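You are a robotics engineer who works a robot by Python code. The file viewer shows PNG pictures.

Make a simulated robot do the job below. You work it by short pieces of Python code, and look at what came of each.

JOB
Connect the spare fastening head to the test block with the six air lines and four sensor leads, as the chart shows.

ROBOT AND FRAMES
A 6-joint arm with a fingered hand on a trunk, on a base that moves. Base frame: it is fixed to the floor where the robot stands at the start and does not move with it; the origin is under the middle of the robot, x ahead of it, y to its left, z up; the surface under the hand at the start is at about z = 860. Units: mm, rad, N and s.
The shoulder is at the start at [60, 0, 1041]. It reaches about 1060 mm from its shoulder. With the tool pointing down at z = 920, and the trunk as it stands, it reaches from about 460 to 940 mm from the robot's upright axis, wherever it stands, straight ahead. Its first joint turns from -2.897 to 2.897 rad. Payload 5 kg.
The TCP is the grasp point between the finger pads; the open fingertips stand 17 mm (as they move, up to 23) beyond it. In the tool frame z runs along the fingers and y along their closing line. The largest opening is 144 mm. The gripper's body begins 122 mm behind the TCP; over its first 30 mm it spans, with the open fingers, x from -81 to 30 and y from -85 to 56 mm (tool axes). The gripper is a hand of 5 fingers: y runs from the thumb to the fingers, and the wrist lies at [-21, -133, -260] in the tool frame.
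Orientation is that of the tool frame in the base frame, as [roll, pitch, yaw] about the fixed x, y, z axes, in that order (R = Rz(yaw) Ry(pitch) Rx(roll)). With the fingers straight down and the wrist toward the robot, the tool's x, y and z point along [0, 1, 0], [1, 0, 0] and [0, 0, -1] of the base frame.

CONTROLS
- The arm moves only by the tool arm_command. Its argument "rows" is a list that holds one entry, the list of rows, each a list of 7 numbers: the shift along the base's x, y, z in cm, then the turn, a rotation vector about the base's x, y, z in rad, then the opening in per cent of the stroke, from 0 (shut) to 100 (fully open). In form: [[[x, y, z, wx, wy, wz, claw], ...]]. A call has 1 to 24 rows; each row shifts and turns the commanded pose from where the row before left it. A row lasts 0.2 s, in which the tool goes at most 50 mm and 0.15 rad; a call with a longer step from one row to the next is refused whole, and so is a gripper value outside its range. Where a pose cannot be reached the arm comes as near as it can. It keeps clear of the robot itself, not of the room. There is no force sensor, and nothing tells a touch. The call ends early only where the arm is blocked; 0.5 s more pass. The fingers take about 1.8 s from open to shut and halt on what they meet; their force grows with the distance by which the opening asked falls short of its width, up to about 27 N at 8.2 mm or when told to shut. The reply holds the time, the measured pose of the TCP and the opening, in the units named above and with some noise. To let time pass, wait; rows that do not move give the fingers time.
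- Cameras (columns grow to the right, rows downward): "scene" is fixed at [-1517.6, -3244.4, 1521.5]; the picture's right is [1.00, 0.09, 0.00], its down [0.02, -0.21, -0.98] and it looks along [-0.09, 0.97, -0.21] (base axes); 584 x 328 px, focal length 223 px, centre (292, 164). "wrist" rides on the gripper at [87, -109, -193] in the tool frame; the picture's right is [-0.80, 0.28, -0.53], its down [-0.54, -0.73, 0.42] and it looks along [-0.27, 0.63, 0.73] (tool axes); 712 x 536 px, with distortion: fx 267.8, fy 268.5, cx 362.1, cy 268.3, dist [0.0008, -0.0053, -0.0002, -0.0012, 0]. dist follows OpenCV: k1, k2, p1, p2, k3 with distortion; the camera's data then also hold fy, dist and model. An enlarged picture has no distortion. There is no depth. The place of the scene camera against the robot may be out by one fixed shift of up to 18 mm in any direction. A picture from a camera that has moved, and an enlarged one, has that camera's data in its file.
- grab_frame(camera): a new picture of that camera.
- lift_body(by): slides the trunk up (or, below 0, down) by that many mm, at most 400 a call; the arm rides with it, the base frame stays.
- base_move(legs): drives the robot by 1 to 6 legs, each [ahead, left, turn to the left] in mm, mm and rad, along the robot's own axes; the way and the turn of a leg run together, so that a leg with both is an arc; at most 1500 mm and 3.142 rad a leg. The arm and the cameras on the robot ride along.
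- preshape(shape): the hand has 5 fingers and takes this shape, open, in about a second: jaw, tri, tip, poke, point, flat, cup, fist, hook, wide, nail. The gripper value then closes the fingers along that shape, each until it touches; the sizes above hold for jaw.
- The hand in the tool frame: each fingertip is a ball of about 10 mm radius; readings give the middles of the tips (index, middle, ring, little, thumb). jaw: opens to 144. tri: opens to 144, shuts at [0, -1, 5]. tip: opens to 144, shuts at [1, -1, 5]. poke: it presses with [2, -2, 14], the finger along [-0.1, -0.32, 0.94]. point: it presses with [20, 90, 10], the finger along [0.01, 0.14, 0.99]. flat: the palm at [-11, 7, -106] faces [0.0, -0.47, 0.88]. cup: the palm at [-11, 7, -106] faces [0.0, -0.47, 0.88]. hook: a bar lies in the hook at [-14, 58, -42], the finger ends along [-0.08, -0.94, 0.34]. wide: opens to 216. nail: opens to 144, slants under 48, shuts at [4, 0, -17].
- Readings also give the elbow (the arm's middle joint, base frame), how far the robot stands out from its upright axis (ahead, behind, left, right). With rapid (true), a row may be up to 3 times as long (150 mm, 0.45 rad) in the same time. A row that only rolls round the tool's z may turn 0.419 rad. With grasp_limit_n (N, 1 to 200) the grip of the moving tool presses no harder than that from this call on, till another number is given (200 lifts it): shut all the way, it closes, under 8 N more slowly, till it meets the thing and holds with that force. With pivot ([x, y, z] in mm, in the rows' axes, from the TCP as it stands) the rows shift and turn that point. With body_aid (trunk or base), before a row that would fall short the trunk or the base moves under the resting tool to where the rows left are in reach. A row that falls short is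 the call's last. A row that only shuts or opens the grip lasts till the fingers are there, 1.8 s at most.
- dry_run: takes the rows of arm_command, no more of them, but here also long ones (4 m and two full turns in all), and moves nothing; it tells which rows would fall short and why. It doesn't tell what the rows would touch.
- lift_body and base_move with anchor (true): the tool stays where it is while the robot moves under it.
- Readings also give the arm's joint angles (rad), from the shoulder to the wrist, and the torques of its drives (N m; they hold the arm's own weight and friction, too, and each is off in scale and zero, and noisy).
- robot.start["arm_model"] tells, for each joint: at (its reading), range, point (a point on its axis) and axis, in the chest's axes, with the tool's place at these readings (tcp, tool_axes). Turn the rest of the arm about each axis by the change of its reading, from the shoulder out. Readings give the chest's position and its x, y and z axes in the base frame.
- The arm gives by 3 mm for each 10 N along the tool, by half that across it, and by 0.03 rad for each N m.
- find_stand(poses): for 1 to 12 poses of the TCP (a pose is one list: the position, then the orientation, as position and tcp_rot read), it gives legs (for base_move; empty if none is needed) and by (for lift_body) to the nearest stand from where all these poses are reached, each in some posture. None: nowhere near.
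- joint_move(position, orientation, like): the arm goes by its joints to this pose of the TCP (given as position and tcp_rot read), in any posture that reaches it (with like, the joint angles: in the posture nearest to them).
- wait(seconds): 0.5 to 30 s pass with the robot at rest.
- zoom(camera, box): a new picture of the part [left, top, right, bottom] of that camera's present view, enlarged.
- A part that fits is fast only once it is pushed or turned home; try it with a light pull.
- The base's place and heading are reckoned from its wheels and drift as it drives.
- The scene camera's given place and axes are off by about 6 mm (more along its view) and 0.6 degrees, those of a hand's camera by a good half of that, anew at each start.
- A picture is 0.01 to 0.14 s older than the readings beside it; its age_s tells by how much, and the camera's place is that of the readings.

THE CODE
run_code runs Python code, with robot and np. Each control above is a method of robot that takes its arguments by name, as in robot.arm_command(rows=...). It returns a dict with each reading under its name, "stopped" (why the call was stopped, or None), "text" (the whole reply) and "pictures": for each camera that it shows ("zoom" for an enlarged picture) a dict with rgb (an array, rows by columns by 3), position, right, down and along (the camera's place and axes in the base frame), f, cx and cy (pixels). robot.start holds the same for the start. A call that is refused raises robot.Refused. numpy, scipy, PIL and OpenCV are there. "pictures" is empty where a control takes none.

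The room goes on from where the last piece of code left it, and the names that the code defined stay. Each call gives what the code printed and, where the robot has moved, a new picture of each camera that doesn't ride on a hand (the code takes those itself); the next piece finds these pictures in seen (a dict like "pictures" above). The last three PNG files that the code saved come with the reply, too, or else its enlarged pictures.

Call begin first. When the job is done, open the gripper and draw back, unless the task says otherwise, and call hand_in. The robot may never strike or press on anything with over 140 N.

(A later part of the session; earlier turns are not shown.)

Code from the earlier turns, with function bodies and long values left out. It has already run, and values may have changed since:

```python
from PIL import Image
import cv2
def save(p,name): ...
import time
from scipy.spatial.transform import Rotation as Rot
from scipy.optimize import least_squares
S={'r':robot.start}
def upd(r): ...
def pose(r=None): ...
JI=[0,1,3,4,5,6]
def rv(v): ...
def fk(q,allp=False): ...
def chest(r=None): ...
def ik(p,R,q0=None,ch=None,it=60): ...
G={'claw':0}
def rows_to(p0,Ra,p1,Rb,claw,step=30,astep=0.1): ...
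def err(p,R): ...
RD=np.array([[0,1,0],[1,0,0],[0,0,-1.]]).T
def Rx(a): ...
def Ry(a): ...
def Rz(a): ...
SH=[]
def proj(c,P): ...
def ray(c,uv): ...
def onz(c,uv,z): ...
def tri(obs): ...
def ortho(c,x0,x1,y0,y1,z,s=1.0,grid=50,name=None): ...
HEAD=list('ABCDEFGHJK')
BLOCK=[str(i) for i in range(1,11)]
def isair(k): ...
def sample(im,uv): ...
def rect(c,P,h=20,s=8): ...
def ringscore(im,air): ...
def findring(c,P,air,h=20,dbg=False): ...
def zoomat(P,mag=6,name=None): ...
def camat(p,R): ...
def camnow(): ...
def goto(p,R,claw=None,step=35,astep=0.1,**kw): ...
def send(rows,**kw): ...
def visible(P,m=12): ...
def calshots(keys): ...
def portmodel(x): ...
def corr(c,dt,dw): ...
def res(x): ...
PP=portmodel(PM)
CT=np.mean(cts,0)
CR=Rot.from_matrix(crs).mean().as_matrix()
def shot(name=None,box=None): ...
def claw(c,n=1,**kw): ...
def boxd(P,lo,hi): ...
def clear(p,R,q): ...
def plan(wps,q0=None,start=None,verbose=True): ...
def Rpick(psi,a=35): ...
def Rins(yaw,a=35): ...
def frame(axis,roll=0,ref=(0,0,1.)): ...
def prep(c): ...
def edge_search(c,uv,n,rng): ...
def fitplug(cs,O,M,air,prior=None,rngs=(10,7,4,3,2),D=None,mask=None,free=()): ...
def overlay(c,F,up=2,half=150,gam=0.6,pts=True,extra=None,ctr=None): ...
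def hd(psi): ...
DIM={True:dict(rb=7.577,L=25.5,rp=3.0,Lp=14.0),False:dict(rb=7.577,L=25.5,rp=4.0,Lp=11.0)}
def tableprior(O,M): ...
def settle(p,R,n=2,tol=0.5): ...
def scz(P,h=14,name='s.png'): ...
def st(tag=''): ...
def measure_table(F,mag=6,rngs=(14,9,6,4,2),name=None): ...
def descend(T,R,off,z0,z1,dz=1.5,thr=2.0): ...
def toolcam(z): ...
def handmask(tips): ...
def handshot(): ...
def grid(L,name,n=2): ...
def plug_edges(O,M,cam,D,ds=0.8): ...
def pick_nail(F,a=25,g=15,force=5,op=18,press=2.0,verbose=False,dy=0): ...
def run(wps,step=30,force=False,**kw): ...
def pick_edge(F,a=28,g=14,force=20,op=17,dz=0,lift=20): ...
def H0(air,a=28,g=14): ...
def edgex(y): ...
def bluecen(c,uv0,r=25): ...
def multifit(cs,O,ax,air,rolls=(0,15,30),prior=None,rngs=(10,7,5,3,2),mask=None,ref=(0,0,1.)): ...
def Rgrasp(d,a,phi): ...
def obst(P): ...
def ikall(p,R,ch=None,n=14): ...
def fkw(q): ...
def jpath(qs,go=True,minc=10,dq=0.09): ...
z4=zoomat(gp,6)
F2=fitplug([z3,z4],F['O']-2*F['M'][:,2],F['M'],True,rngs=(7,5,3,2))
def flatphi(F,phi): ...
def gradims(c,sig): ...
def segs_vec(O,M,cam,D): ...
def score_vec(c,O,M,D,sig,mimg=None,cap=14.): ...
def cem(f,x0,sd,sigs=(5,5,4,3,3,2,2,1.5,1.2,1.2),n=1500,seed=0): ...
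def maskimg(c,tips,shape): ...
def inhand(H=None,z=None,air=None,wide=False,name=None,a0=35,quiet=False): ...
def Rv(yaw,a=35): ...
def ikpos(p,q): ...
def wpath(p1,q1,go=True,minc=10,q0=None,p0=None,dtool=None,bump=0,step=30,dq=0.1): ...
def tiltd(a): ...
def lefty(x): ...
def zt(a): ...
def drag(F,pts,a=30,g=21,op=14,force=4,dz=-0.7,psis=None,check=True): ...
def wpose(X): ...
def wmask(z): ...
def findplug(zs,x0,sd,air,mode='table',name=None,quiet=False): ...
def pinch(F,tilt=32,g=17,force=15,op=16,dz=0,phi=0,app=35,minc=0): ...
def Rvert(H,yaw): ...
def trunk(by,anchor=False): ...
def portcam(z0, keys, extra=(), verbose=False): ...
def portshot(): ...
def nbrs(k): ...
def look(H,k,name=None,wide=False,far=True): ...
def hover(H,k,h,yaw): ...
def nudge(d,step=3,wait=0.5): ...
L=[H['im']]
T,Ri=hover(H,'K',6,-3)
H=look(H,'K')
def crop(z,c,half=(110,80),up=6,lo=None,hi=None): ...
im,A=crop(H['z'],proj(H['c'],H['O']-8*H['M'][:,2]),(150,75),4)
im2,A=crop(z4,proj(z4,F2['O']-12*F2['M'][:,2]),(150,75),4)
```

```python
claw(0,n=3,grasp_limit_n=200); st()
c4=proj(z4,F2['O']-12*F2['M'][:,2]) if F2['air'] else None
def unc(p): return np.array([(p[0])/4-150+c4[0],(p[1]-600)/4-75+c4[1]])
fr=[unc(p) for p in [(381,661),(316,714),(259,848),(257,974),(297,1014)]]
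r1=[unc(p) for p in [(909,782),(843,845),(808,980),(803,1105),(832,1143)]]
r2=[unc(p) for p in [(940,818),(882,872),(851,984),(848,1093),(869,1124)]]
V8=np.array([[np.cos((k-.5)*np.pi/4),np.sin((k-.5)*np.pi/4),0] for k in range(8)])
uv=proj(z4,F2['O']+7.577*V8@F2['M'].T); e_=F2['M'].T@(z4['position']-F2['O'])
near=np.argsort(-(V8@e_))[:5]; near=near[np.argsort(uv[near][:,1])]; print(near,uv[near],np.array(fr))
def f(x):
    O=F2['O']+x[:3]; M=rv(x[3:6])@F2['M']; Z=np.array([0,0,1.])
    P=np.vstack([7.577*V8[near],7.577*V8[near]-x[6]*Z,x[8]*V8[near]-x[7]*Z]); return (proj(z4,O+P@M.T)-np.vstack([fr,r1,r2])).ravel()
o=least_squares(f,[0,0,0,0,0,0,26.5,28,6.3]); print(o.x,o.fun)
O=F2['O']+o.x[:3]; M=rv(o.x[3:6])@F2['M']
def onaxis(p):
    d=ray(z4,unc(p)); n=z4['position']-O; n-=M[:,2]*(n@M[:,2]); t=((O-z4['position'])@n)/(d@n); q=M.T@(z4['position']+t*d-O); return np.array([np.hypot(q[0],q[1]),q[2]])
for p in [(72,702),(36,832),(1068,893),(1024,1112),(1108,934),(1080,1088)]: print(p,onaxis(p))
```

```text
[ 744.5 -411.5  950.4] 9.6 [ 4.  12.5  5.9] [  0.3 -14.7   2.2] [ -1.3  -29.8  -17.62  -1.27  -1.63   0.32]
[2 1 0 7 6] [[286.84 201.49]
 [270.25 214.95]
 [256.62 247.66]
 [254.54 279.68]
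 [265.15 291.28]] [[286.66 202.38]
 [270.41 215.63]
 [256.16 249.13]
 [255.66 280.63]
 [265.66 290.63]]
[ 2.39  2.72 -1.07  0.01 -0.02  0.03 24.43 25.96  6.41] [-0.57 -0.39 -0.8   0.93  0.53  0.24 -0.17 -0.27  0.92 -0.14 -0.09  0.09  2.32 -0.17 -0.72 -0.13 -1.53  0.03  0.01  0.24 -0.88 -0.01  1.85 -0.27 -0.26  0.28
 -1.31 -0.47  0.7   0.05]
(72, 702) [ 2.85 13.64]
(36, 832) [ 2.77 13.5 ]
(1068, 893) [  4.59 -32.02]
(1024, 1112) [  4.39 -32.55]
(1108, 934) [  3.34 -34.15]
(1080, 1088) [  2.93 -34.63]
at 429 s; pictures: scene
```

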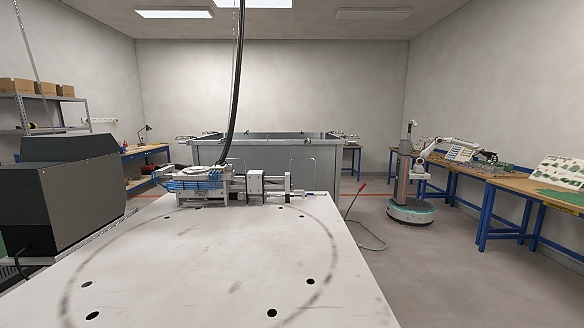

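```python
DIM={True:dict(rb=7.577,L=24.4,L2=25.9,r2=6.35,rp=3.0,Lp=14.4,ch=1.0),False:dict(rb=7.577,L=24.4,L2=25.9,r2=6.35,rp=4.0,Lp=11.4,ch=1.0)}
def segs_vec(O,M,cam,D):
    B=len(O); e=np.einsum('bji,bj->bi',M,cam-O); rb,L,rp,Lp=D['rb'],D['L'],D['rp'],D['Lp']; da=np.pi/4; k=np.arange(8)
    U=np.c_[np.cos((k-.5)*da),np.sin((k-.5)*da),0*k]; V=rb*U; N=np.c_[np.cos(k*da),np.sin(k*da),0*k]; V2=np.roll(V,-1,0); Z=np.array([0,0,1.])
    en=np.linalg.norm(e,axis=1,keepdims=True); vq=(e@N.T-7)/en; vis=vq>0; vp=np.roll(vis,1,1)
    wl=np.where(vis^vp,1.0,np.where(vis&vp,0.4*np.clip(np.minimum(vq,np.roll(vq,1,1))/0.35,0,1),0))
    A=[];Bb=[];W=[];Gp=[]
    def add(a,b,w,g): A.append(np.broadcast_to(a,(B,)+a.shape[-2:])); Bb.append(np.broadcast_to(b,(B,)+b.shape[-2:])); W.append(w); Gp.append(np.full(a.shape[-2],g))
    add(V-0.3*Z,V-8*Z,wl*1.2,0); add(V-8*Z,V-16*Z,wl*.7,0); add(V-16*Z,V-(L-.3)*Z,wl*.7,0)
    th=np.arctan2(e[:,1],e[:,0]); rho=np.hypot(e[:,0],e[:,1]); side=np.c_[-np.sin(th),np.cos(th),0*th]; fr=np.c_[np.cos(th),np.sin(th),0*th]
    fv=(e[:,2]>0)[:,None]; lat=np.abs(side@((V+V2)/2).T); fo=np.clip(e[:,2]/rho/0.12,0,1)[:,None]; wq=np.clip(np.abs(vq)/0.6,0.15,1)
    add(V*.92+V2*.08,V*.08+V2*.92,wq*1.3*np.where(vis,1-0.4*fo,(fv&(lat>rp+1))*fo),2)
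    add(V*.9+V2*.1-L*Z,V*.1+V2*.9-L*Z,wq*0.3*vis,7)
    s_=D['r2']/rb; add((V*.9+V2*.1)*s_-D['L2']*Z,(V*.1+V2*.9)*s_-D['L2']*Z,wq*0.5*(vq>0.2),8)
    ch=D['ch']; z0=np.minimum(0.5+np.maximum(0,-e[:,2]/rho)*np.sqrt(rb**2-rp**2),Lp-2)
    ss=np.stack([side,-side],1); add(ss*rp+z0[:,None,None]*Z,ss*rp+(Lp-ch-0.2)*Z,np.repeat((1.5*(Lp-1.2-z0)/10)[:,None],2,1),3)
    sg=np.where(e[:,2]<Lp,1,-1)[:,None]; r_=rp-ch; an=np.array([-0.9,-0.3,0.3,0.9])
    Q=np.stack([sg*fr*r_*np.cos(a)*1.03+side*r_*np.sin(a)+Lp*Z for a in an],1); add(Q[:,:-1],Q[:,1:],np.full((B,3),0.35),4)
    add(ss*4.5-28*Z,ss*4.5-32*Z,np.full((B,2),0.35),6)
    return np.concatenate(A,1),np.concatenate(Bb,1),np.concatenate(W,1),np.concatenate(Gp)
def plug_edges(O,M,cam,D):
    A,B,W,Gp=segs_vec(O[None],M[None],cam,D); A,B,W=A[0],B[0],W[0]; P=[];T=[];g=[]
    for a,b,w,gp in zip(A,B,W,Gp):
        if w<0.1: continue
        n=int(np.clip(np.linalg.norm(b-a)/0.9,3,12)) if gp!=2 else 8
        for t in (np.arange(n)+.5)/n: P.append(a+(b-a)*t); T.append((b-a)/np.linalg.norm(b-a)); g.append(1 if (gp==0 and w<0.5) or gp==7 else gp)
    return np.array(P),np.array(T),np.array(g)
def score_vec(c,O,M,D,sig,mimg=None,cap=14.):
    A,B,W,_=segs_vec(O,M,c['position'],D); A=O[:,None]+np.einsum('bij,bsj->bsi',M,A); B=O[:,None]+np.einsum('bij,bsj->bsi',M,B)
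    a=proj(c,A); b=proj(c,B); t=b-a; t/=np.linalg.norm(t,axis=-1,keepdims=True)+1e-9
    s=(np.arange(6)+.5)/6; uv=(a[:,:,None]+(b-a)[:,:,None]*s[:,None]).astype(np.float32); sh=uv.shape[:3]
    u=uv[...,0].reshape(sh[0],-1); v=uv[...,1].reshape(sh[0],-1); Gm=gradims(c,sig)
    gx=cv2.remap(Gm[...,:3].copy(),u,v,cv2.INTER_LINEAR).reshape(sh+(3,)); gy=cv2.remap(Gm[...,3:].copy(),u,v,cv2.INTER_LINEAR).reshape(sh+(3,))
    t=t.astype(np.float32); gn=-t[...,1,None,None]*gx+t[...,0,None,None]*gy; gt=t[...,0,None,None]*gx+t[...,1,None,None]*gy
    m=np.ones(sh,np.float32) if mimg is None else cv2.remap(mimg,u,v,cv2.INTER_LINEAR).reshape(sh)
    mm=m.mean(-1); g=np.linalg.norm((gn*m[...,None]).mean(2),axis=-1)/np.maximum(mm,0.05); g2=(np.linalg.norm(gt,axis=-1)*m).mean(2)/np.maximum(mm,0.05)
    g=np.maximum(g-1.0*g2,0)
    return (W*(mm*(g/(g+cap)*1.8-0.35))).sum(1)
def inhand(H=None,z=None,air=None,wide=False,name=None,a0=38,quiet=False,scan=False,g0=18):
    z=z or handshot(); c=toolcam(z); tips=z['tips']; air=H['air'] if air is None else air; D=DIM[air]
    ti,tt=np.array(tips[0]),np.array(tips[4]); mid=(ti+tt)/2+[0,YB,0]; pa=(ti-tt)/np.linalg.norm(ti-tt); mi=maskimg(c,tips,'tip')
    if H is None: d0=tiltd(a0); O0=mid+g0*d0; M0=frame(d0,0,[-0.6,0,0.8]); wide=True
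    else: O0,M0=H['O'],H['M']
    v=O0-CT; v/=np.linalg.norm(v); ax=M0[:,2]-v*(v@M0[:,2]); ax/=np.linalg.norm(ax); la=np.cross(v,ax)
    def pm(X):
        X=np.atleast_2d(X); R_=Rot.from_rotvec(np.radians(X[:,3:4])*v)*Rot.from_rotvec(np.radians(X[:,4:5])*la)*Rot.from_matrix(M0)*Rot.from_euler('z',X[:,5:6],degrees=True)
        return O0+X[:,0:1]*ax+X[:,1:2]*la+X[:,2:3]*v,R_.as_matrix()
    def prior(O,M):
        d=M[...,:,2]; t=((mid-O)*d).sum(-1); C=O+t[...,None]*d
        return np.stack([(C[...,1]-mid[1])/0.6,(d@pa-SKB)/0.045],-1)
    def f(X,sg):
        O,M=pm(X); return score_vec(c,O,M,D,sg,mi)-0.1*(prior(O,M)**2).sum(-1)
    sd=[2.5,2.5,3,7,8,12] if wide else [0.8,0.8,1.5,2,6,6]
    x,s=cem(f,np.zeros(6),sd,sigs=(6,5,4,3,2,2,1.5,1.2) if wide else (3,3,2,2,1.5,1.2),n=900)
    best=[]
    for da in (-12,-6,0,6,12):
        x1=x.copy(); x1[4]+=da; x1[2]-=da*0.3*np.sign(np.cross(la,ax)@v)*-1
        best.append(cem(f,x1,[0.4,0.25,1.0,0.8,2,5],sigs=(2,1.5,1.2,1.2,1,1,1),n=350,seed=1))
    best.sort(key=lambda b:-b[1]); x,s=best[0]; O,M=pm(x); O,M=O[0],M[0]
    tl=lambda M:np.degrees(np.arctan2(M[2,2],M[0,2]))
    def mk(c_,uv,W): return cv2.remap(mi,uv[:,0:1].astype(np.float32),uv[:,1:2].astype(np.float32),cv2.INTER_NEAREST)[:,0]
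    Fh=fitplug(c,O,M,air,prior,rngs=(1.5,1.5),mask=mk); Fh['z']=z; Fh['c']=c; Fh['s']=s
    O,M=Fh['O'],Fh['M']; t=(mid-O)@M[:,2]; C=O+t*M[:,2]; Fh['tip']=O+M[:,2]*D['Lp']; Fh['g']=-t
    Fh['tilt']=tl(M); Fh['skew']=np.degrees(np.arcsin(M[1,2])); Fh['off']=C-mid
    if not quiet: print('hand tip',Fh['tip'],'tilt %.1f skew %.1f'%(Fh['tilt'],Fh['skew']),'grip %.1f'%t,'off',C-mid,'pri',prior(O,M),Fh['inl'],'/',Fh['n'],' '.join('%.0f:%.1f'%(tl(pm(b[0])[1][0]),b[1]) for b in best))
    Fh['im']=overlay(c,Fh,1.3,190)
    for k in [k for k in c if isinstance(k,tuple)]: del c[k]
    if name: Image.fromarray(Fh['im']).save(name)
    return Fh
YB=0.8; SKB=0.03
hs=[s for s in SH[-14:] if s['f']>1500 and abs(s['cx']-SH[-1]['cx'])>=0 and np.linalg.norm(proj(toolcam(s),np.array([20,0,10.]))-[356,268])<170 and s['tips'][0][1]<16]
print([s['id'] for s in hs]); L=[]
for s in hs:
    t=time.time(); h=inhand(None,s,False); L.append(overlay(h['c'],h,1.7,140,ctr=h['O']-6*h['M'][:,2]))
h=inhand(None,None,False); L.append(overlay(h['c'],h,1.7,140,ctr=h['O']-6*h['M'][:,2])); print(time.time()-t)
grid(L[-6:],'a.png',3)
```

```text
[141, 146, 147, 148, 150, 152]
hand tip [14.32 -1.41 36.56] tilt 53.3 skew 0.9 grip -21.1 off [-7.28  0.07  5.42] pri [0.11 0.94] 66 / 217 53:4.0 53:3.9 52:3.9 46:3.3 44:2.3
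hand tip [23.97 -0.64 23.69] tilt 40.6 skew -2.4 grip -18.7 off [ 0.66  0.05 -0.76] pri [0.09 0.4 ] 143 / 221 40:8.7 40:8.7 40:8.7 44:7.1 35:6.8
hand tip [24.16 -0.76 23.37] tilt 40.3 skew -2.4 grip -18.6 off [ 0.77 -0.06 -0.91] pri [-0.1  0.4] 144 / 221 40:10.8 40:10.8 40:10.6 45:8.8 35:8.1
hand tip [27.32 -1.63 19.01] tilt 30.6 skew -2.6 grip -18.2 off [ 0.68  0.28 -1.12] pri [0.46 0.02] 127 / 223 31:7.1 31:7.1 32:6.9 28:6.4 37:5.4
hand tip [26.16 -1.14 20.44] tilt 33.2 skew -2.2 grip -18.2 off [ 0.53 -0.18 -0.82] pri [-0.3  0.6] 122 / 223 33:8.3 33:8.1 32:8.1 37:6.5 27:6.1
hand tip [26.87 -1.72 19.64] tilt 30.7 skew -3.5 grip -18.4 off [ 0.37 -0.09 -0.63] pri [-0.16  0.09] 80 / 190 29:9.0 29:9.0 28:8.9 34:8.1 24:7.5
hand tip [26.24 -4.54 20.59] tilt 34.6 skew -9.6 grip -18.1 off [0.14 0.69 0.  ] pri [ 1.15 -0.24] 122 / 223 33:9.7 33:9.7 33:9.4 32:9.1 38:7.3
8.560896873474121
at 430 s; pictures: a.png
```

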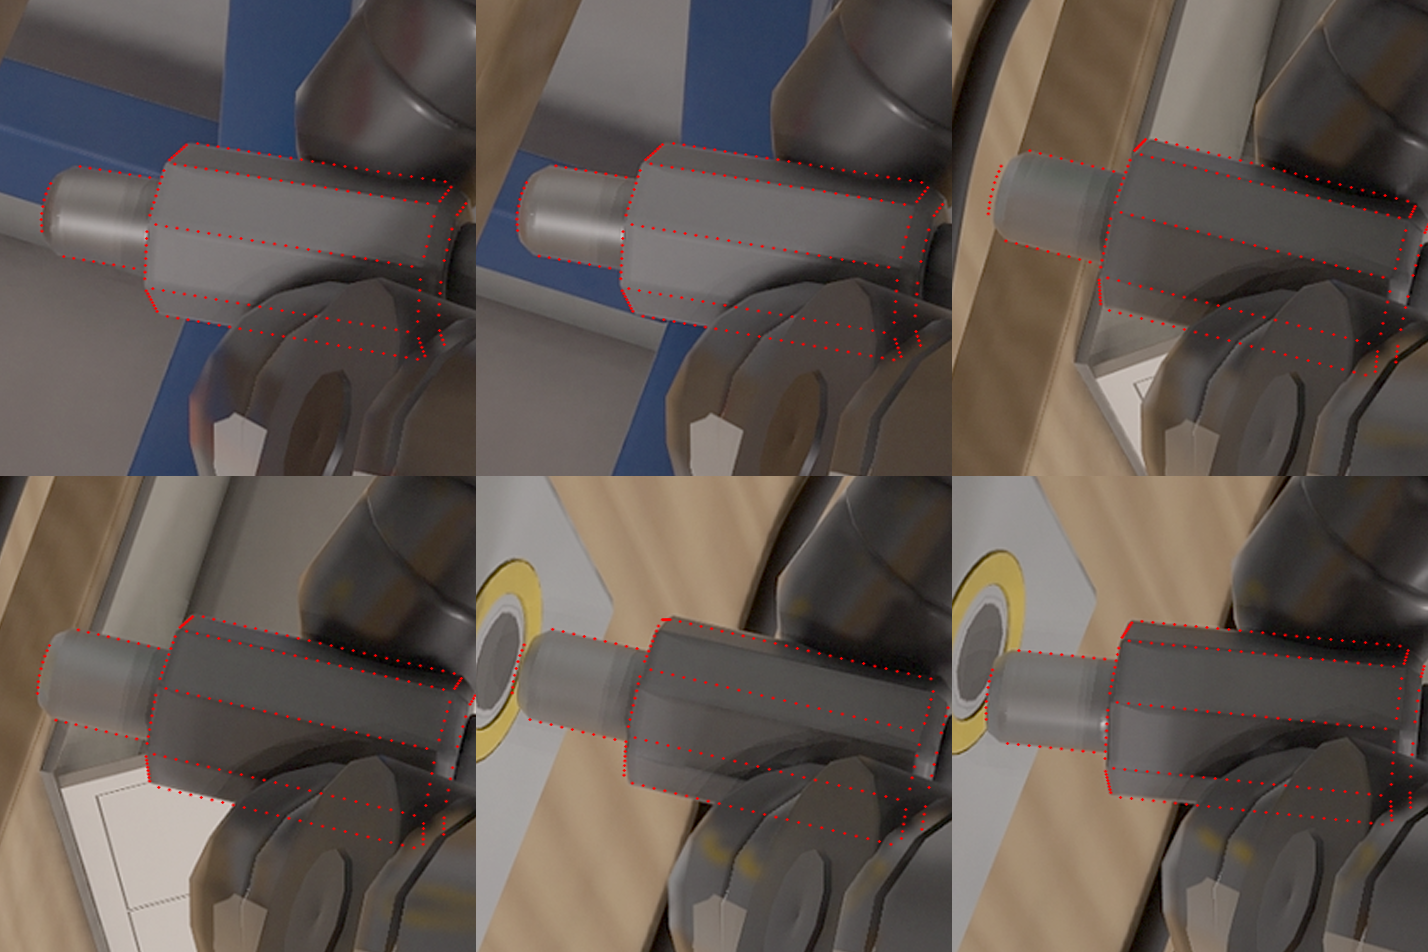

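```python
DIM[False]['Lp']=11.1; DIM[True]['Lp']=14.2
def inhand(H=None,z=None,air=None,wide=False,name=None,a0=38,quiet=False,scan=False,g0=18):
    z=z or handshot(); c=toolcam(z); tips=z['tips']; air=H['air'] if air is None else air; D=DIM[air]
    ti,tt=np.array(tips[0]),np.array(tips[4]); mid=(ti+tt)/2+[0,YB,0]; pa=(ti-tt)/np.linalg.norm(ti-tt); mi=maskimg(c,tips,'tip')
    if H is None: d0=tiltd(a0); O0=mid+g0*d0; wide=True
    else: O0,d0=H['O'],H['M'][:,2]
    M0=frame(d0,0,pa)
    v=O0-CT; v/=np.linalg.norm(v); ax=M0[:,2]-v*(v@M0[:,2]); ax/=np.linalg.norm(ax); la=np.cross(v,ax)
    def pm(X):
        X=np.atleast_2d(X); R_=Rot.from_rotvec(np.radians(X[:,3:4])*v)*Rot.from_rotvec(np.radians(X[:,4:5])*la)*Rot.from_matrix(M0)*Rot.from_euler('z',X[:,5:6],degrees=True)
        return O0+X[:,0:1]*ax+X[:,1:2]*la+X[:,2:3]*v,R_.as_matrix()
    def prior(O,M):
        d=M[...,:,2]; t=((mid-O)*d).sum(-1); C=O+t[...,None]*d
        return np.stack([(C[...,1]-mid[1])/0.6,(d@pa-SKB)/0.045,(M[...,:,0]@pa)/0.09],-1)
    def f(X,sg):
        O,M=pm(X); return score_vec(c,O,M,D,sg,mi)-0.1*(prior(O,M)**2).sum(-1)
    sd=[2.5,2.5,3,7,8,6] if wide else [0.8,0.8,1.5,3,6,5]
    x,s=cem(f,np.zeros(6),sd,sigs=(6,5,4,3,2,2,1.5,1.2) if wide else (3,3,2,2,1.5,1.2),n=800)
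    best=[]
    for da in (-7,0,7):
        x1=x.copy(); x1[4]+=da; x1[2]+=da*0.3*np.sign(np.cross(la,ax)@v)
        best.append(cem(f,x1,[0.4,0.25,1.0,0.8,2.5,5],sigs=(2,1.5,1.2,1.2,1,1,1),n=400,seed=1))
    best.sort(key=lambda b:-b[1]); x,s=best[0]; O,M=pm(x); O,M=O[0],M[0]
    tl=lambda M:np.degrees(np.arctan2(M[2,2],M[0,2]))
    def mk(c_,uv,W): return cv2.remap(mi,uv[:,0:1].astype(np.float32),uv[:,1:2].astype(np.float32),cv2.INTER_NEAREST)[:,0]
    Fh=fitplug(c,O,M,air,prior,rngs=(1.5,1.5),mask=mk); Fh['z']=z; Fh['c']=c; Fh['s']=s
    O,M=Fh['O'],Fh['M']; t=(mid-O)@M[:,2]; C=O+t*M[:,2]; Fh['tip']=O+M[:,2]*D['Lp']; Fh['g']=-t
    Fh['tilt']=tl(M); Fh['skew']=np.degrees(np.arcsin(M[1,2])); Fh['off']=C-mid
    if not quiet: print('hand tip',Fh['tip'],'tilt %.1f skew %.1f'%(Fh['tilt'],Fh['skew']),'grip %.1f'%t,'off',C-mid,'pri',prior(O,M),Fh['inl'],'/',Fh['n'],' '.join('%.0f:%.1f'%(tl(pm(b[0])[1][0]),b[1]) for b in best))
    Fh['im']=overlay(c,Fh,1.3,190)
    for k in [k for k in c if isinstance(k,tuple)]: del c[k]
    if name: Image.fromarray(Fh['im']).save(name)
    return Fh
H=h
T,Ri=hover(H,'K',8,-3); H=look(H,'K'); L=[H['im']]
T,Ri=hover(H,'K',3,-3); H=look(H,'K'); L.append(H['im']); st()
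grid(L,'a.png'); scz(PP['K']+[0,0,15],5,'s.png');
```

```text
hand tip [27.87 -4.29 18.85] tilt 31.1 skew -9.1 grip -18.4 off [ 0.5   0.2  -0.76] pri [ 0.34 -0.84 -0.5 ] 133 / 223 32:8.7 33:8.6 31:8.6
rings [('K', np.float64(0.67)), ('J', np.float64(0.67)), ('G', np.float64(0.92)), ('H', np.float64(0.72))] dx [0.46 0.18 0.1 ] [-0.04  0.03 -0.  ] res 0.29942978703156986
tip-port [-0.29  4.18  6.63] depth -3.87 lat 1.60 lean [0.6  3.57]
hand tip [29.69 -0.05 19.5 ] tilt 28.8 skew -1.9 grip -18.6 off [-0.17  0.21  0.33] pri [ 0.35 -0.68  0.14] 129 / 223 29:7.9 36:7.7 28:7.4
rings [('K', np.float64(0.6)), ('J', np.float64(0.57)), ('G', np.float64(0.71)), ('H', np.float64(0.61))] dx [-0.52 -0.38 -0.8 ] [-0.05 -0.02 -0.02] res 0.5257589823988477
tip-port [3.14 1.38 1.  ] depth 0.11 lat 3.42 lean [7.01 1.92]
 [ 742.  -413.3  946.4] 9.1 [ 3.9 13.6  5.7] [  3.8 -13.7   4. ] [ -1.22 -28.31 -17.51  -1.35   0.49   0.32]
at 433 s; pictures: scene, a.png, s.png
```

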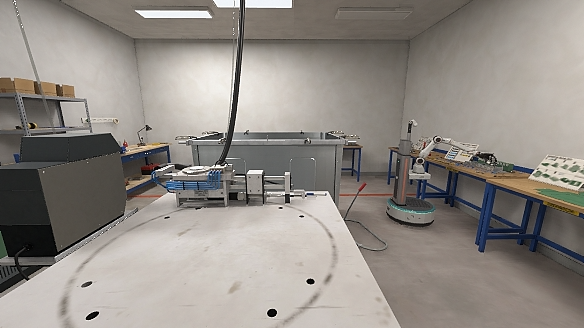

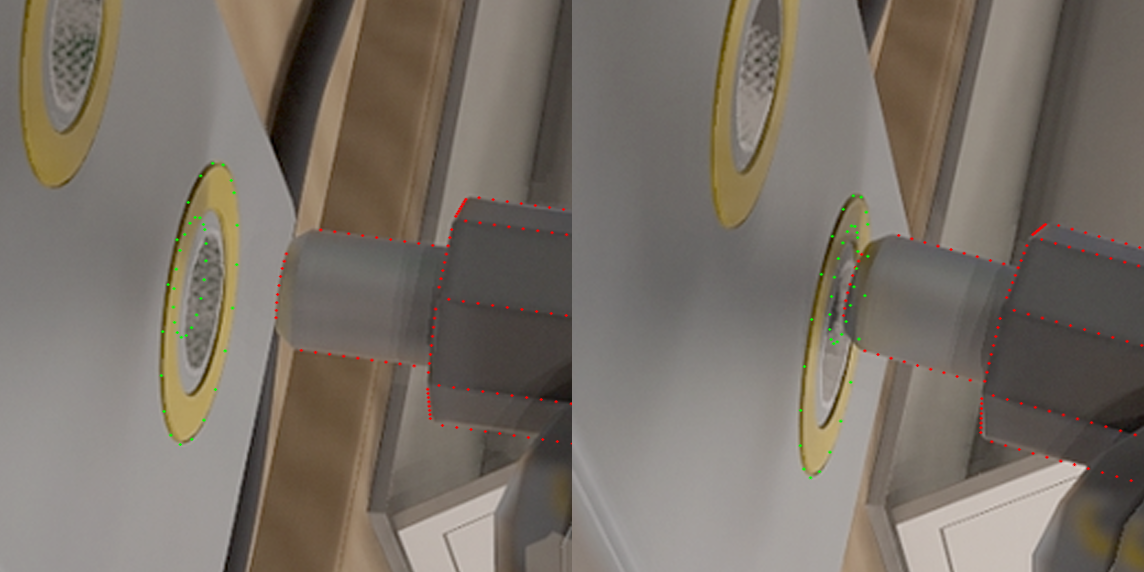

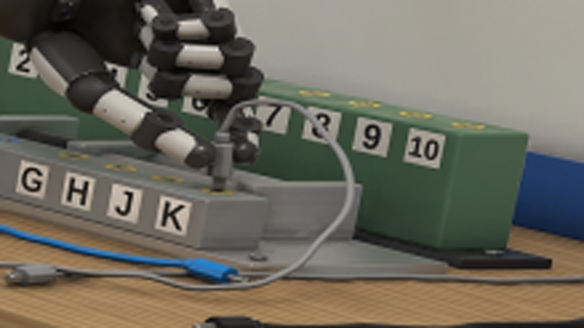

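```python
nudge([0,0,2],wait=0); nudge([-H['e'][0],-H['e'][1],0]); H=look(H,'K'); L=[H['im']]; st()
e=H['e']
if abs(e@H['l'])<1.2 and abs(e@H['v'])<2.5:
    nudge([-0.7*e[0],-0.7*e[1],0],wait=0); nudge([0,0,-e[2]-3],step=1.5); st(); H=look(H,'K'); L.append(H['im']); print(err(*G['cmd']))
grid(L,'a.png')
```

```text
hand tip [29.65 -0.7  18.89] tilt 29.1 skew -2.5 grip -18.3 off [ 0.14 -0.18 -0.27] pri [-0.31 -0.88  0.13] 122 / 223 29:7.5 29:7.5 29:7.5
rings [('K', np.float64(0.61)), ('J', np.float64(0.61)), ('G', np.float64(0.72)), ('H', np.float64(0.64))] dx [ 0.36 -0.68 -0.55] [-0.04  0.01  0.01] res 0.5517363336116471
tip-port [-0.27  0.62  3.3 ] depth -0.67 lat 0.03 lean [6.58 1.67]
 [ 738.9 -414.   948. ] 9.1 [ 3.9 13.6  5.7] [  3.8 -13.7   4. ] [ -1.24 -28.08 -17.62  -1.4    0.52   0.34]
 [ 739.3 -414.7  941.2] 9.1 [ 3.9 13.6  5.7] [  2.8 -13.7   4.3] [ -1.34 -25.89 -15.78  -0.93   0.52   0.41]
hand tip [28.77  0.37 20.39] tilt 30.3 skew -1.7 grip -18.6 off [-0.22  0.52  0.41] pri [0.87 0.   0.34] 116 / 223 30:9.1 31:9.0 37:8.8
rings [('K', np.float64(0.53)), ('J', np.float64(0.53)), ('G', np.float64(0.62)), ('H', np.float64(0.58))] dx [-0.19 -0.22 -0.05] [ 0.01 -0.03  0.01] res 0.13354212898685994
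tip-port [ 0.89 -1.51 -2.61] depth 1.75 lat 0.13 lean [7.29 0.41]
[-1.3   1.43 -1.63  0.07  0.19  0.12]
at 437 s; pictures: scene, a.png
```

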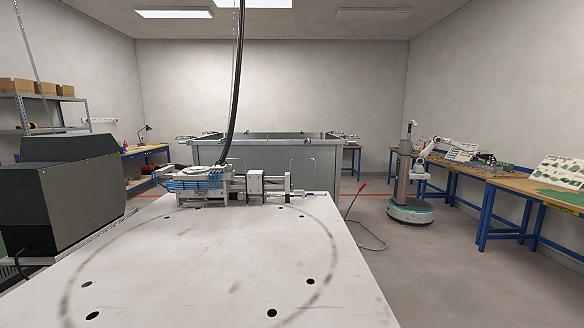

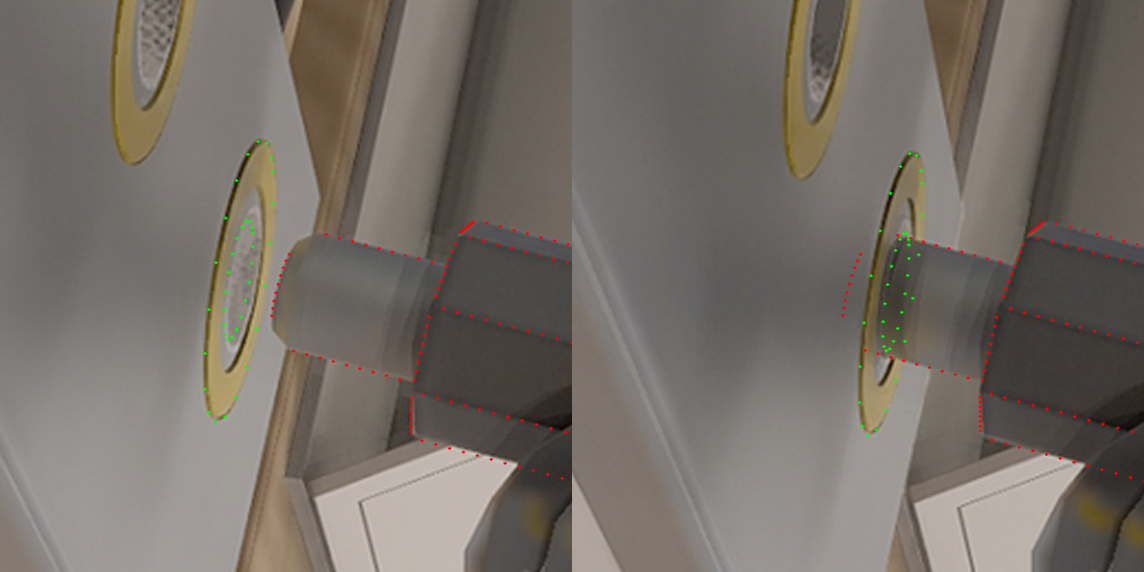

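```python
def upright(H,frac=1.0):
    p,R=G['cmd']; d=H['d']; w=np.cross(d,[0,0,-1.])*frac; piv=p+R@(H['tip']-2*H['M'][:,2]); Q=rv(w)
    goto(piv+Q@(p-piv),Q@R,step=2,astep=0.04)
def force(t0):
    q=np.array(S['r']['joint angles']); pp,RR,pts,axs=fk(q,True); J=np.array([np.cross(axs[i],pp-pts[i]) for i in JI])
    dt=(np.array(S['r']['joint torques'])-t0)[JI]; w=np.array([1,1,1,0.7,0.4,1.])
    return -np.linalg.lstsq(J*w[:,None]/1000,dt*w,rcond=None)[0]
t0=np.array([-1.24,-28.08,0.8,-17.62,-1.4,0.52,0.34])
upright(H,0.9); upd(robot.wait(seconds=0.5)); st(); print(force(t0)); L=[]
for i in range(4):
    nudge([0,0,-2.5],step=1.5); st(); print('F',force(t0),'err',err(*G['cmd'])[:3])
    if i%2: H=look(H,'K',far=False); L.append(H['im'])
    if force(t0)[2]>15: break
grid(L,'a.png')
```

```text
[ 743.5 -413.4  941.5] 8.7 [ 3.3 12.8  5.7] [  3.2 -15.1   3.5] [ -1.29 -28.68 -17.1   -1.56  -0.35   0.47]
[ 2.38 -1.58 -0.57]
 [ 743.2 -415.   940.7] 8.7 [ 3.3 12.8  5.7] [  2.3 -14.6   3.9] [ -1.28 -26.71 -15.98  -1.11  -0.2    0.48]
F [ 1.45 -0.99  1.89] err [-1.16  0.92 -0.03]
 [ 743.7 -413.1  939.8] 8.6 [ 2.5 13.3  6.1] [  2.3 -14.6   3.9] [ -0.92 -26.43 -15.58  -1.1   -0.19   0.52]
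F [ 2.1  -0.86  2.27] err [-0.66  2.82  1.57]
hand tip [26.25  1.28 21.43] tilt 34.3 skew 1.4 grip -17.9 off [-0.07  0.4   0.08] pri [ 0.67  1.01 -0.08] 120 / 221 35:7.6 24:7.4 24:7.3
rings [('K', np.float64(0.58)), ('J', np.float64(0.6))] dx [-0.09 -0.28 -0.04] [ 0.01 -0.01  0.01] res 0.26424243208396786
tip-port [ 1.38 -2.63 -3.58] depth 2.96 lat 0.14 lean [ 3.81 -4.21]
 [ 743.2 -413.1  939.3] 8.5 [ 2.5 13.3  6.1] [  0.5 -15.3   3.8] [ -1.03 -25.14 -14.37  -0.8   -0.08   0.57]
F [ 2.79 -1.43  3.95] err [-1.16  2.82  3.57]
 [ 744.6 -413.3  936.9] 8.5 [ 2.5 13.3  6.1] [  0.5 -15.3   3.8] [ -0.57 -23.48 -12.82  -0.42   0.06   0.63]
F [ 3.88 -1.43  6.11] err [0.24 2.62 3.67]
hand tip [25.84 -0.07 20.7 ] tilt 33.3 skew -1.3 grip -17.9 off [ 0.12  0.82 -0.14] pri [ 1.36  1.08 -0.19] 119 / 221 32:9.0 32:9.0 32:9.0
rings [('K', np.float64(0.57)), ('J', np.float64(0.57))] dx [ 0.08  0.23 -0.14] [-0.06  0.   -0.  ] res 0.5036652863151669
tip-port [ 1.32 -2.48 -5.88] depth 2.80 lat 0.16 lean [ 1.16 -3.15]
at 443 s; pictures: scene, a.png
```

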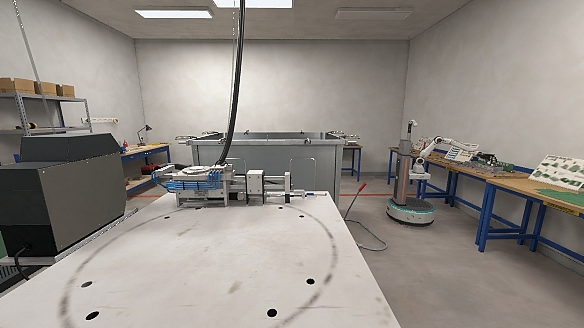

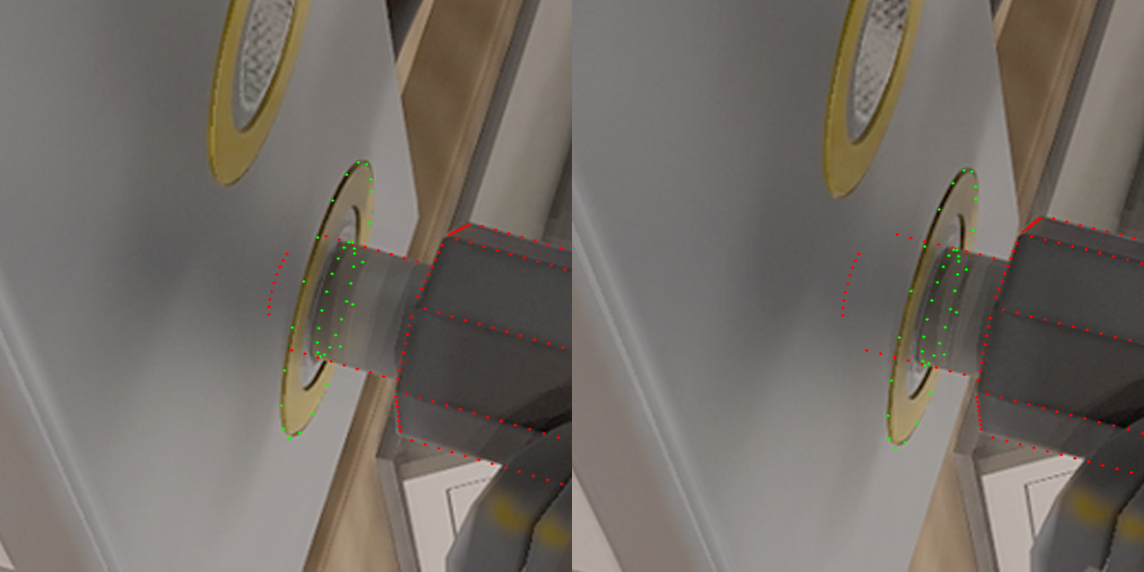

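```python
L=[]
def quick(H,k):
    z=portshot(); c=toolcam(z); im=overlay(c,H,2.2,130,pts=False,ctr=H['tip']); return im
for i in range(5):
    nudge([0,0,-2.5],step=1.5); st(); f_=force(t0); print('F',f_,'err',err(*G['cmd'])[:3]); L.append(quick(H,'K'))
    if f_[2]>14: break
H=look(H,'K',far=False); L.append(H['im'])
grid([cv2.resize(l,None,fx=0.7,fy=0.7,interpolation=cv2.INTER_AREA) for l in L],'a.png',3)
```

```text
[ 744.5 -414.4  935.9] 8.5 [ 1.3 14.1  6. ] [  0.5 -14.3   4.3] [ -0.27 -21.94 -11.4   -0.11   0.23   0.67]
F [ 4.79 -1.53  8.1 ] err [0.14 1.52 5.17]
 [ 744.4 -414.   932.7] 8.1 [ 1.3 14.1  6. ] [  1.2 -14.1   4.3] [ -0.21 -23.31 -12.07  -0.28   0.16   0.61]
F [ 5.85 -2.1   6.37] err [0.04 1.92 4.47]
 [ 744.6 -413.7  931.7] 8.1 [ 1.3 14.1  6. ] [  1.2 -14.1   4.3] [ -0.14 -22.06 -11.51  -0.19   0.23   0.68]
F [ 4.8  -1.35  7.92] err [0.24 2.22 5.97]
 [ 744.7 -413.6  931.2] 8.1 [ 1.3 14.1  6. ] [  0.  -14.1   3.4] [ -0.75 -19.4  -10.15   0.25  -0.11   0.86]
F [ 2.7  -0.98 11.25] err [0.34 2.32 7.97]
 [ 742.6 -413.3  929.7] 8.1 [ 1.3 14.1  6. ] [  0.3 -14.4   2.4] [ -0.39 -16.97  -7.47   0.84   0.13   0.96]
F [ 5.37 -2.07 14.44] err [-1.76  2.62  8.97]
hand tip [27.42 -2.06 16.96] tilt 26.9 skew -5.0 grip -18.5 off [ 0.3  -0.12 -0.61] pri [-0.2  -0.65 -0.58] 103 / 223 27:6.7 27:6.7 27:6.7
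rings [('K', np.float64(0.46)), ('J', np.float64(0.49))] dx [ 0.2  -0.84  0.03] [0.05 0.02 0.  ] res 0.554208195942353
tip-port [ -0.93   1.89 -11.81] depth -2.11 lat -0.04 lean [-1.86  3.14]
at 449 s; pictures: scene, a.png
```

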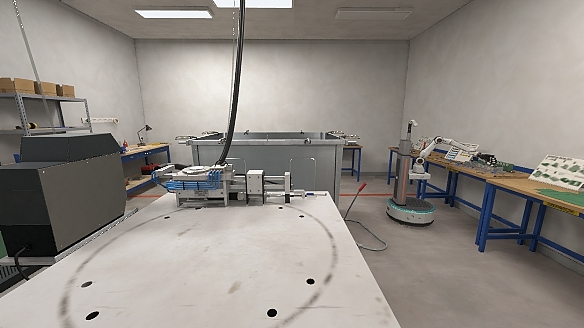

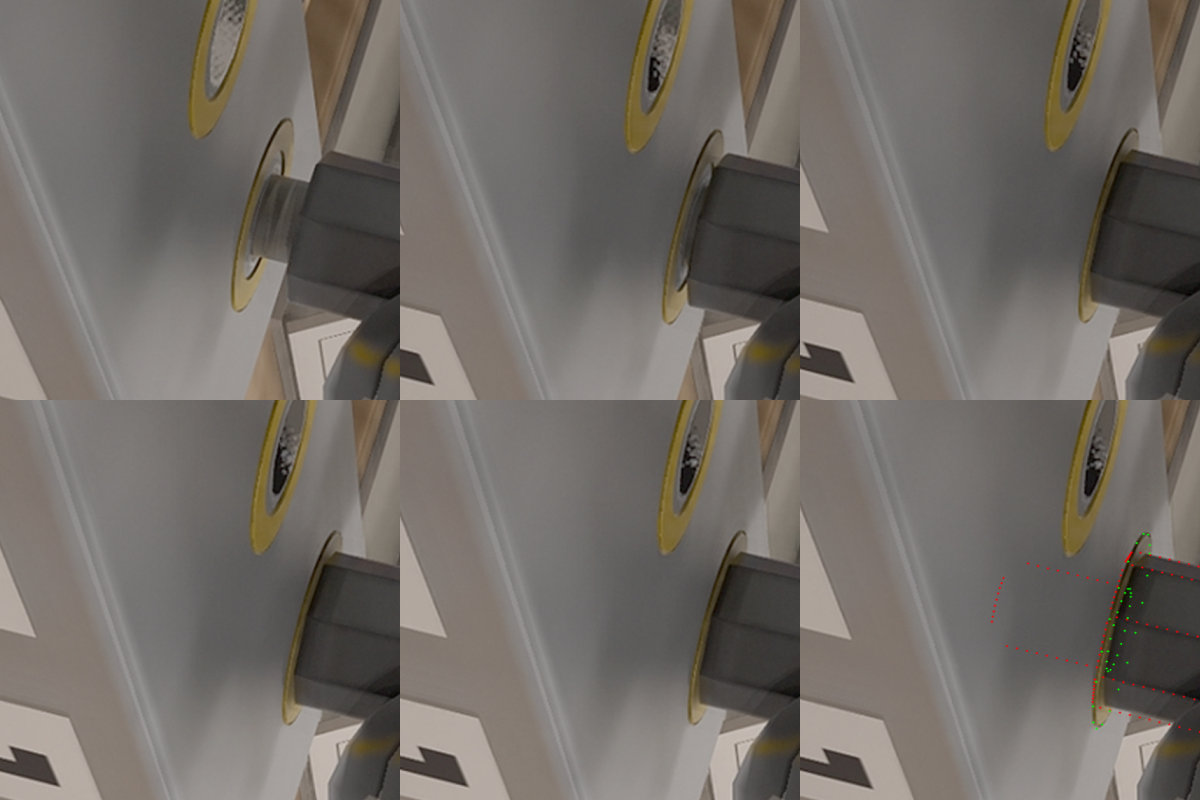

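```python
nudge([0,0,10.5],step=3); st(); print('F',force(t0),'err',err(*G['cmd'])[:3])
nudge([0,0,2.5],step=3); st(); print('F',force(t0),'err',err(*G['cmd'])[:3]); L=[quick(H,'K')]
nudge([0,0,-2.5],step=3); claw(18); p,R=G['cmd']
back=-R[:,2].copy(); goto(p+back*25,R,step=8); goto(p+back*70+[0,0,30],R,step=15); upd(robot.wait(seconds=0.5))
z=zoomat(PP['K']+[0,0,15],6); L.append(cv2.resize((255*(z['rgb'][:,86:625]/255.)**0.6).astype(np.uint8),L[0].shape[:2])); grid(L,'a.png')
run([([640,-380,1120],Rz(0)@Rx(-15)@RD),([560,-470,1090],Ry(10)@Rx(-10)@RD)]); upd(robot.wait(seconds=0.5))
d=shot(); ortho(d,420,820,-720,-150,867,1.8,name='c.png'); scz([620,-430,920],16,'s.png');
```

```text
[ 743.5 -414.8  931.5] 8.0 [ 1.3 14.1  6. ] [  2.4 -14.    4. ] [ -0.96 -26.77 -15.81  -1.14  -0.01   0.48]
F [ 2.24 -0.99  1.81] err [-0.86  1.12  0.27]
 [ 743.9 -414.8  932.6] 8.0 [ 1.3 14.1  6. ] [  4.  -13.3   4.3] [ -0.35 -31.04 -18.61  -1.89   0.19   0.23]
F [ 3.69 -0.98 -3.61] err [-0.46  1.12 -1.13]
wp [ 640. -380. 1120.] q [ 0.64  0.4   0.    0.87 -0.2   1.43 -1.15] err 0.0 jump 0.19 |j6| 0.68 lim 0.84 (81.0, 'head', 'idxmid')
wp [ 560. -470. 1090.] q [ 0.82  0.67  0.    0.48 -0.36  1.89 -1.45] err 0.0 jump 0.15 |j6| 1.52 lim 0.45 (221.0, 'head', 'idxmid')
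at 462 s; pictures: scene, a.png, c.png, s.png
```

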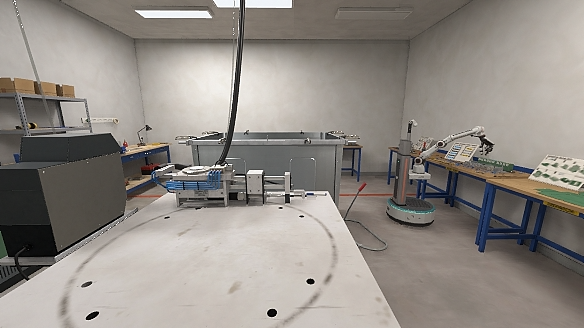

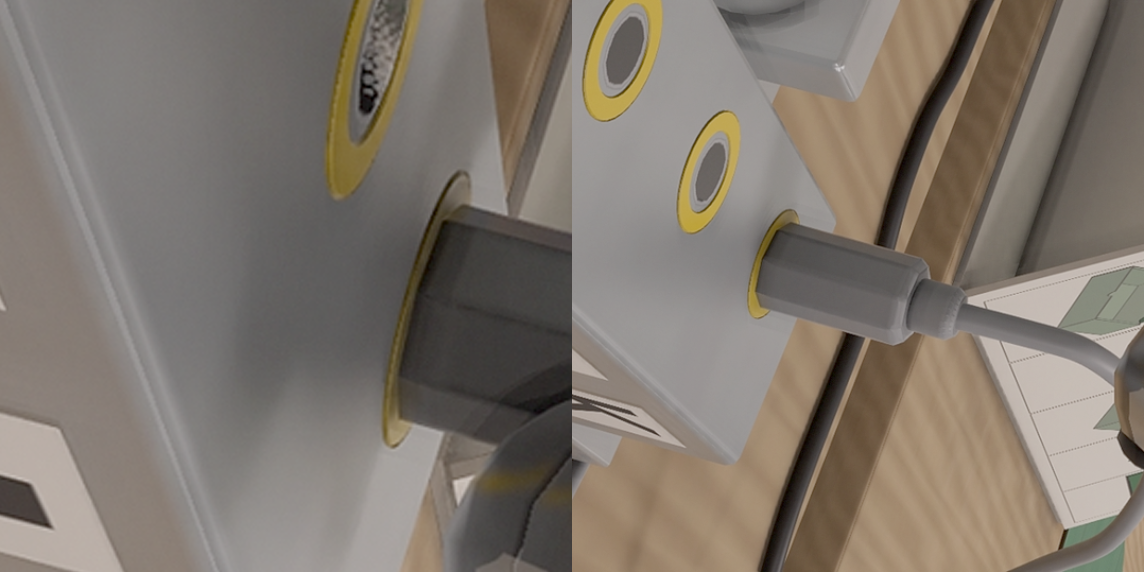

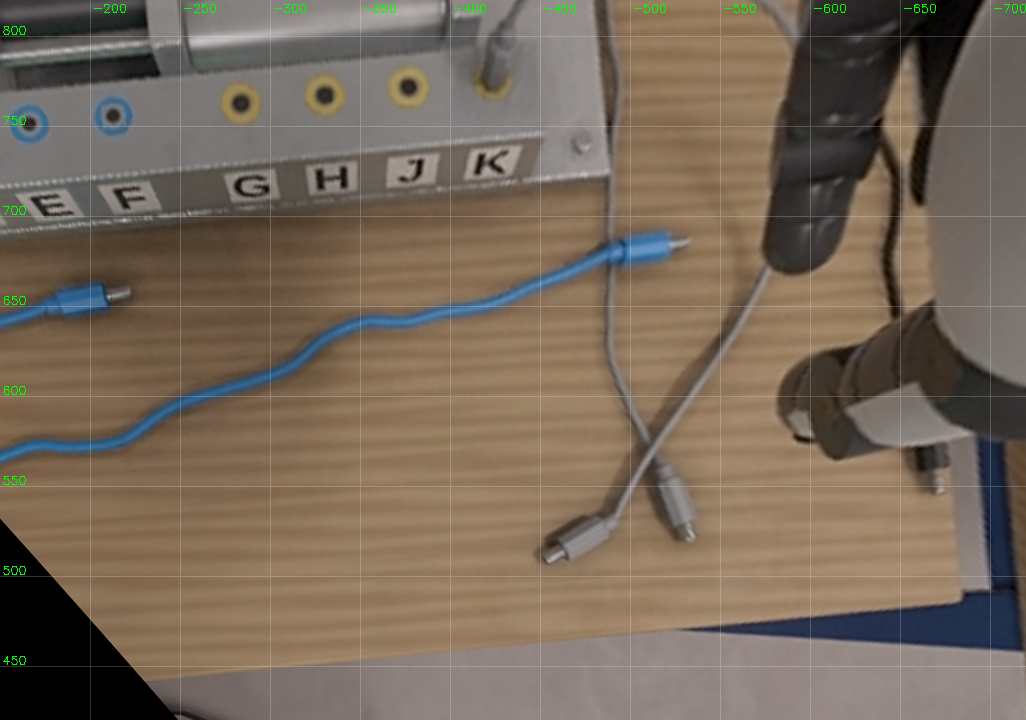

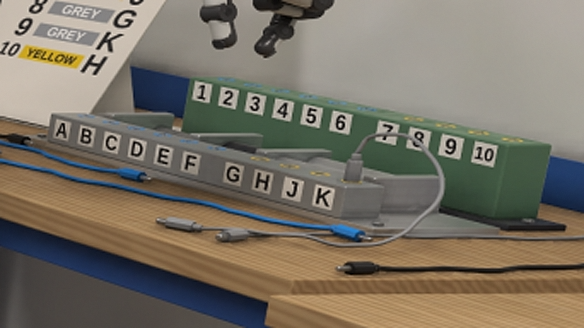

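```python
YB=0.0
DONE=['K']
def view_plug(C,psi,tilt=30,back=62,h=80):
    R=Rpick(psi,tilt); P=np.r_[C[:2],867+h]-back*hd(psi)+8*hd(psi-90); return P,R
def get_table(C,psi,air,sd=(4,4,0.5,6,1,4),name=None,go=True,mode='table',droop=0):
    if go: run([view_plug(np.array(C,float),psi)]); upd(robot.wait(seconds=0.5))
    C=np.r_[C[:2],867 if mode=='table' else 862]; z=zoomat(C,6)
    return findplug([z],np.r_[C,psi,droop,0],sd,air,mode,name=name)
def overhang(F,edge):
    P0,nrm=edge; return ((F['O'][:2]-P0)@nrm)/(F['ax'][:2]@nrm)
LEFT=(np.array([370,541.]),np.array([-0.0946,0.9955])); FRONT=(np.array([419,0.]),np.array([-0.9955,-0.0946]))
def edge_fit(C,psi,air,edge,second=True):
    F=get_table(C,psi,air,(4,4,2,7,8,14),mode='edge',droop=12); za=F['z']
    if second:
        psi=F['psi']; R=Rpick(psi,10); run([(np.r_[F['C'][:2],925]-48*hd(psi)-14*hd(psi-90),R)]); upd(robot.wait(seconds=0.5)); zb=zoomat(F['C'],6)
        F=findplug([za,zb],F['x'],[1.2,1.2,2,2,4,8],air,'free')
    F['oh']=overhang(F,edge); print('overhang %.1f'%F['oh']); return F
_plan=plan
def run(wps,step=30,force=False,**kw):
    ok,q=plan(wps,verbose=False)
    if not ok and not force: plan(wps); raise RuntimeError('plan not ok')
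    for p,R in wps:
        r=goto(p,R,step=step,**kw)
        if G['cmd'] is None: raise RuntimeError('short')
    return r
run([([540,-200,1090],Rpick(95,10)),([520,200,1040],Rpick(95,25))],step=40)
F=get_table([491,455],95,False,name='a.png')
```

```text
plug C [490.5  454.03 866.6 ] psi 95.5 droop -0.3 roll -1 s 17.4 177 / 221
at 470 s; pictures: scene, a.png
```

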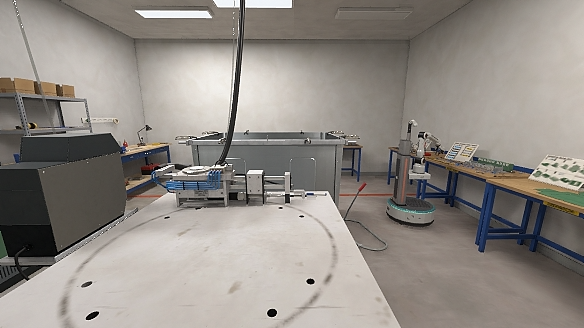

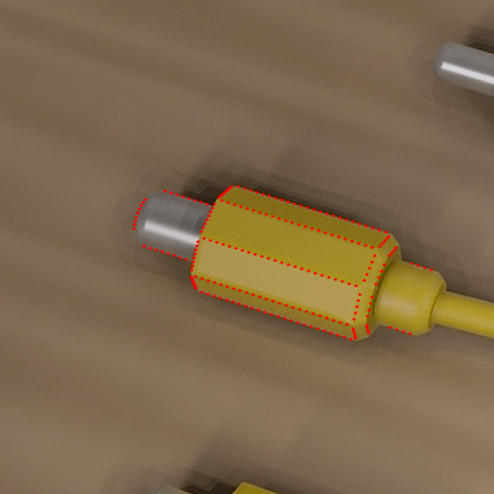

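```python
z=drag(F,[[487,lefty(487)+9]],g=21,op=13)
F=edge_fit([486,lefty(486)+16],95,False,LEFT); grid(F['ims'],'a.png')
```

```text
down [490.9 446.1 879.3] 19.9 [-0.1 20.3  6.2] [  0.5 -20.4   3.8] [ -1.37 -19.08 -16.41  -0.48  -2.42   0.12]
shut [492.4 446.  880.3] 6.6 [ 1.3 13.3  6.5] [  1.5 -13.4   3.9] [ -0.91 -18.1  -15.48  -0.41  -2.15   0.05]
drag [488.4 560.1 880.3] 2.8 [ 2.2 10.1  5.1] [ 0.6 -9.8  3.8] [ -0.37 -22.88 -15.2   -0.89  -1.83   0.03]
plug C [489.04 564.05 863.72] psi 97.2 droop 2.2 roll 43 s 15.2 182 / 221
plug C [487.39 562.18 869.78] psi 95.4 droop 4.5 roll 45 s 26.5 210 / 442
overhang 23.9
at 485 s; pictures: scene, a.png
```

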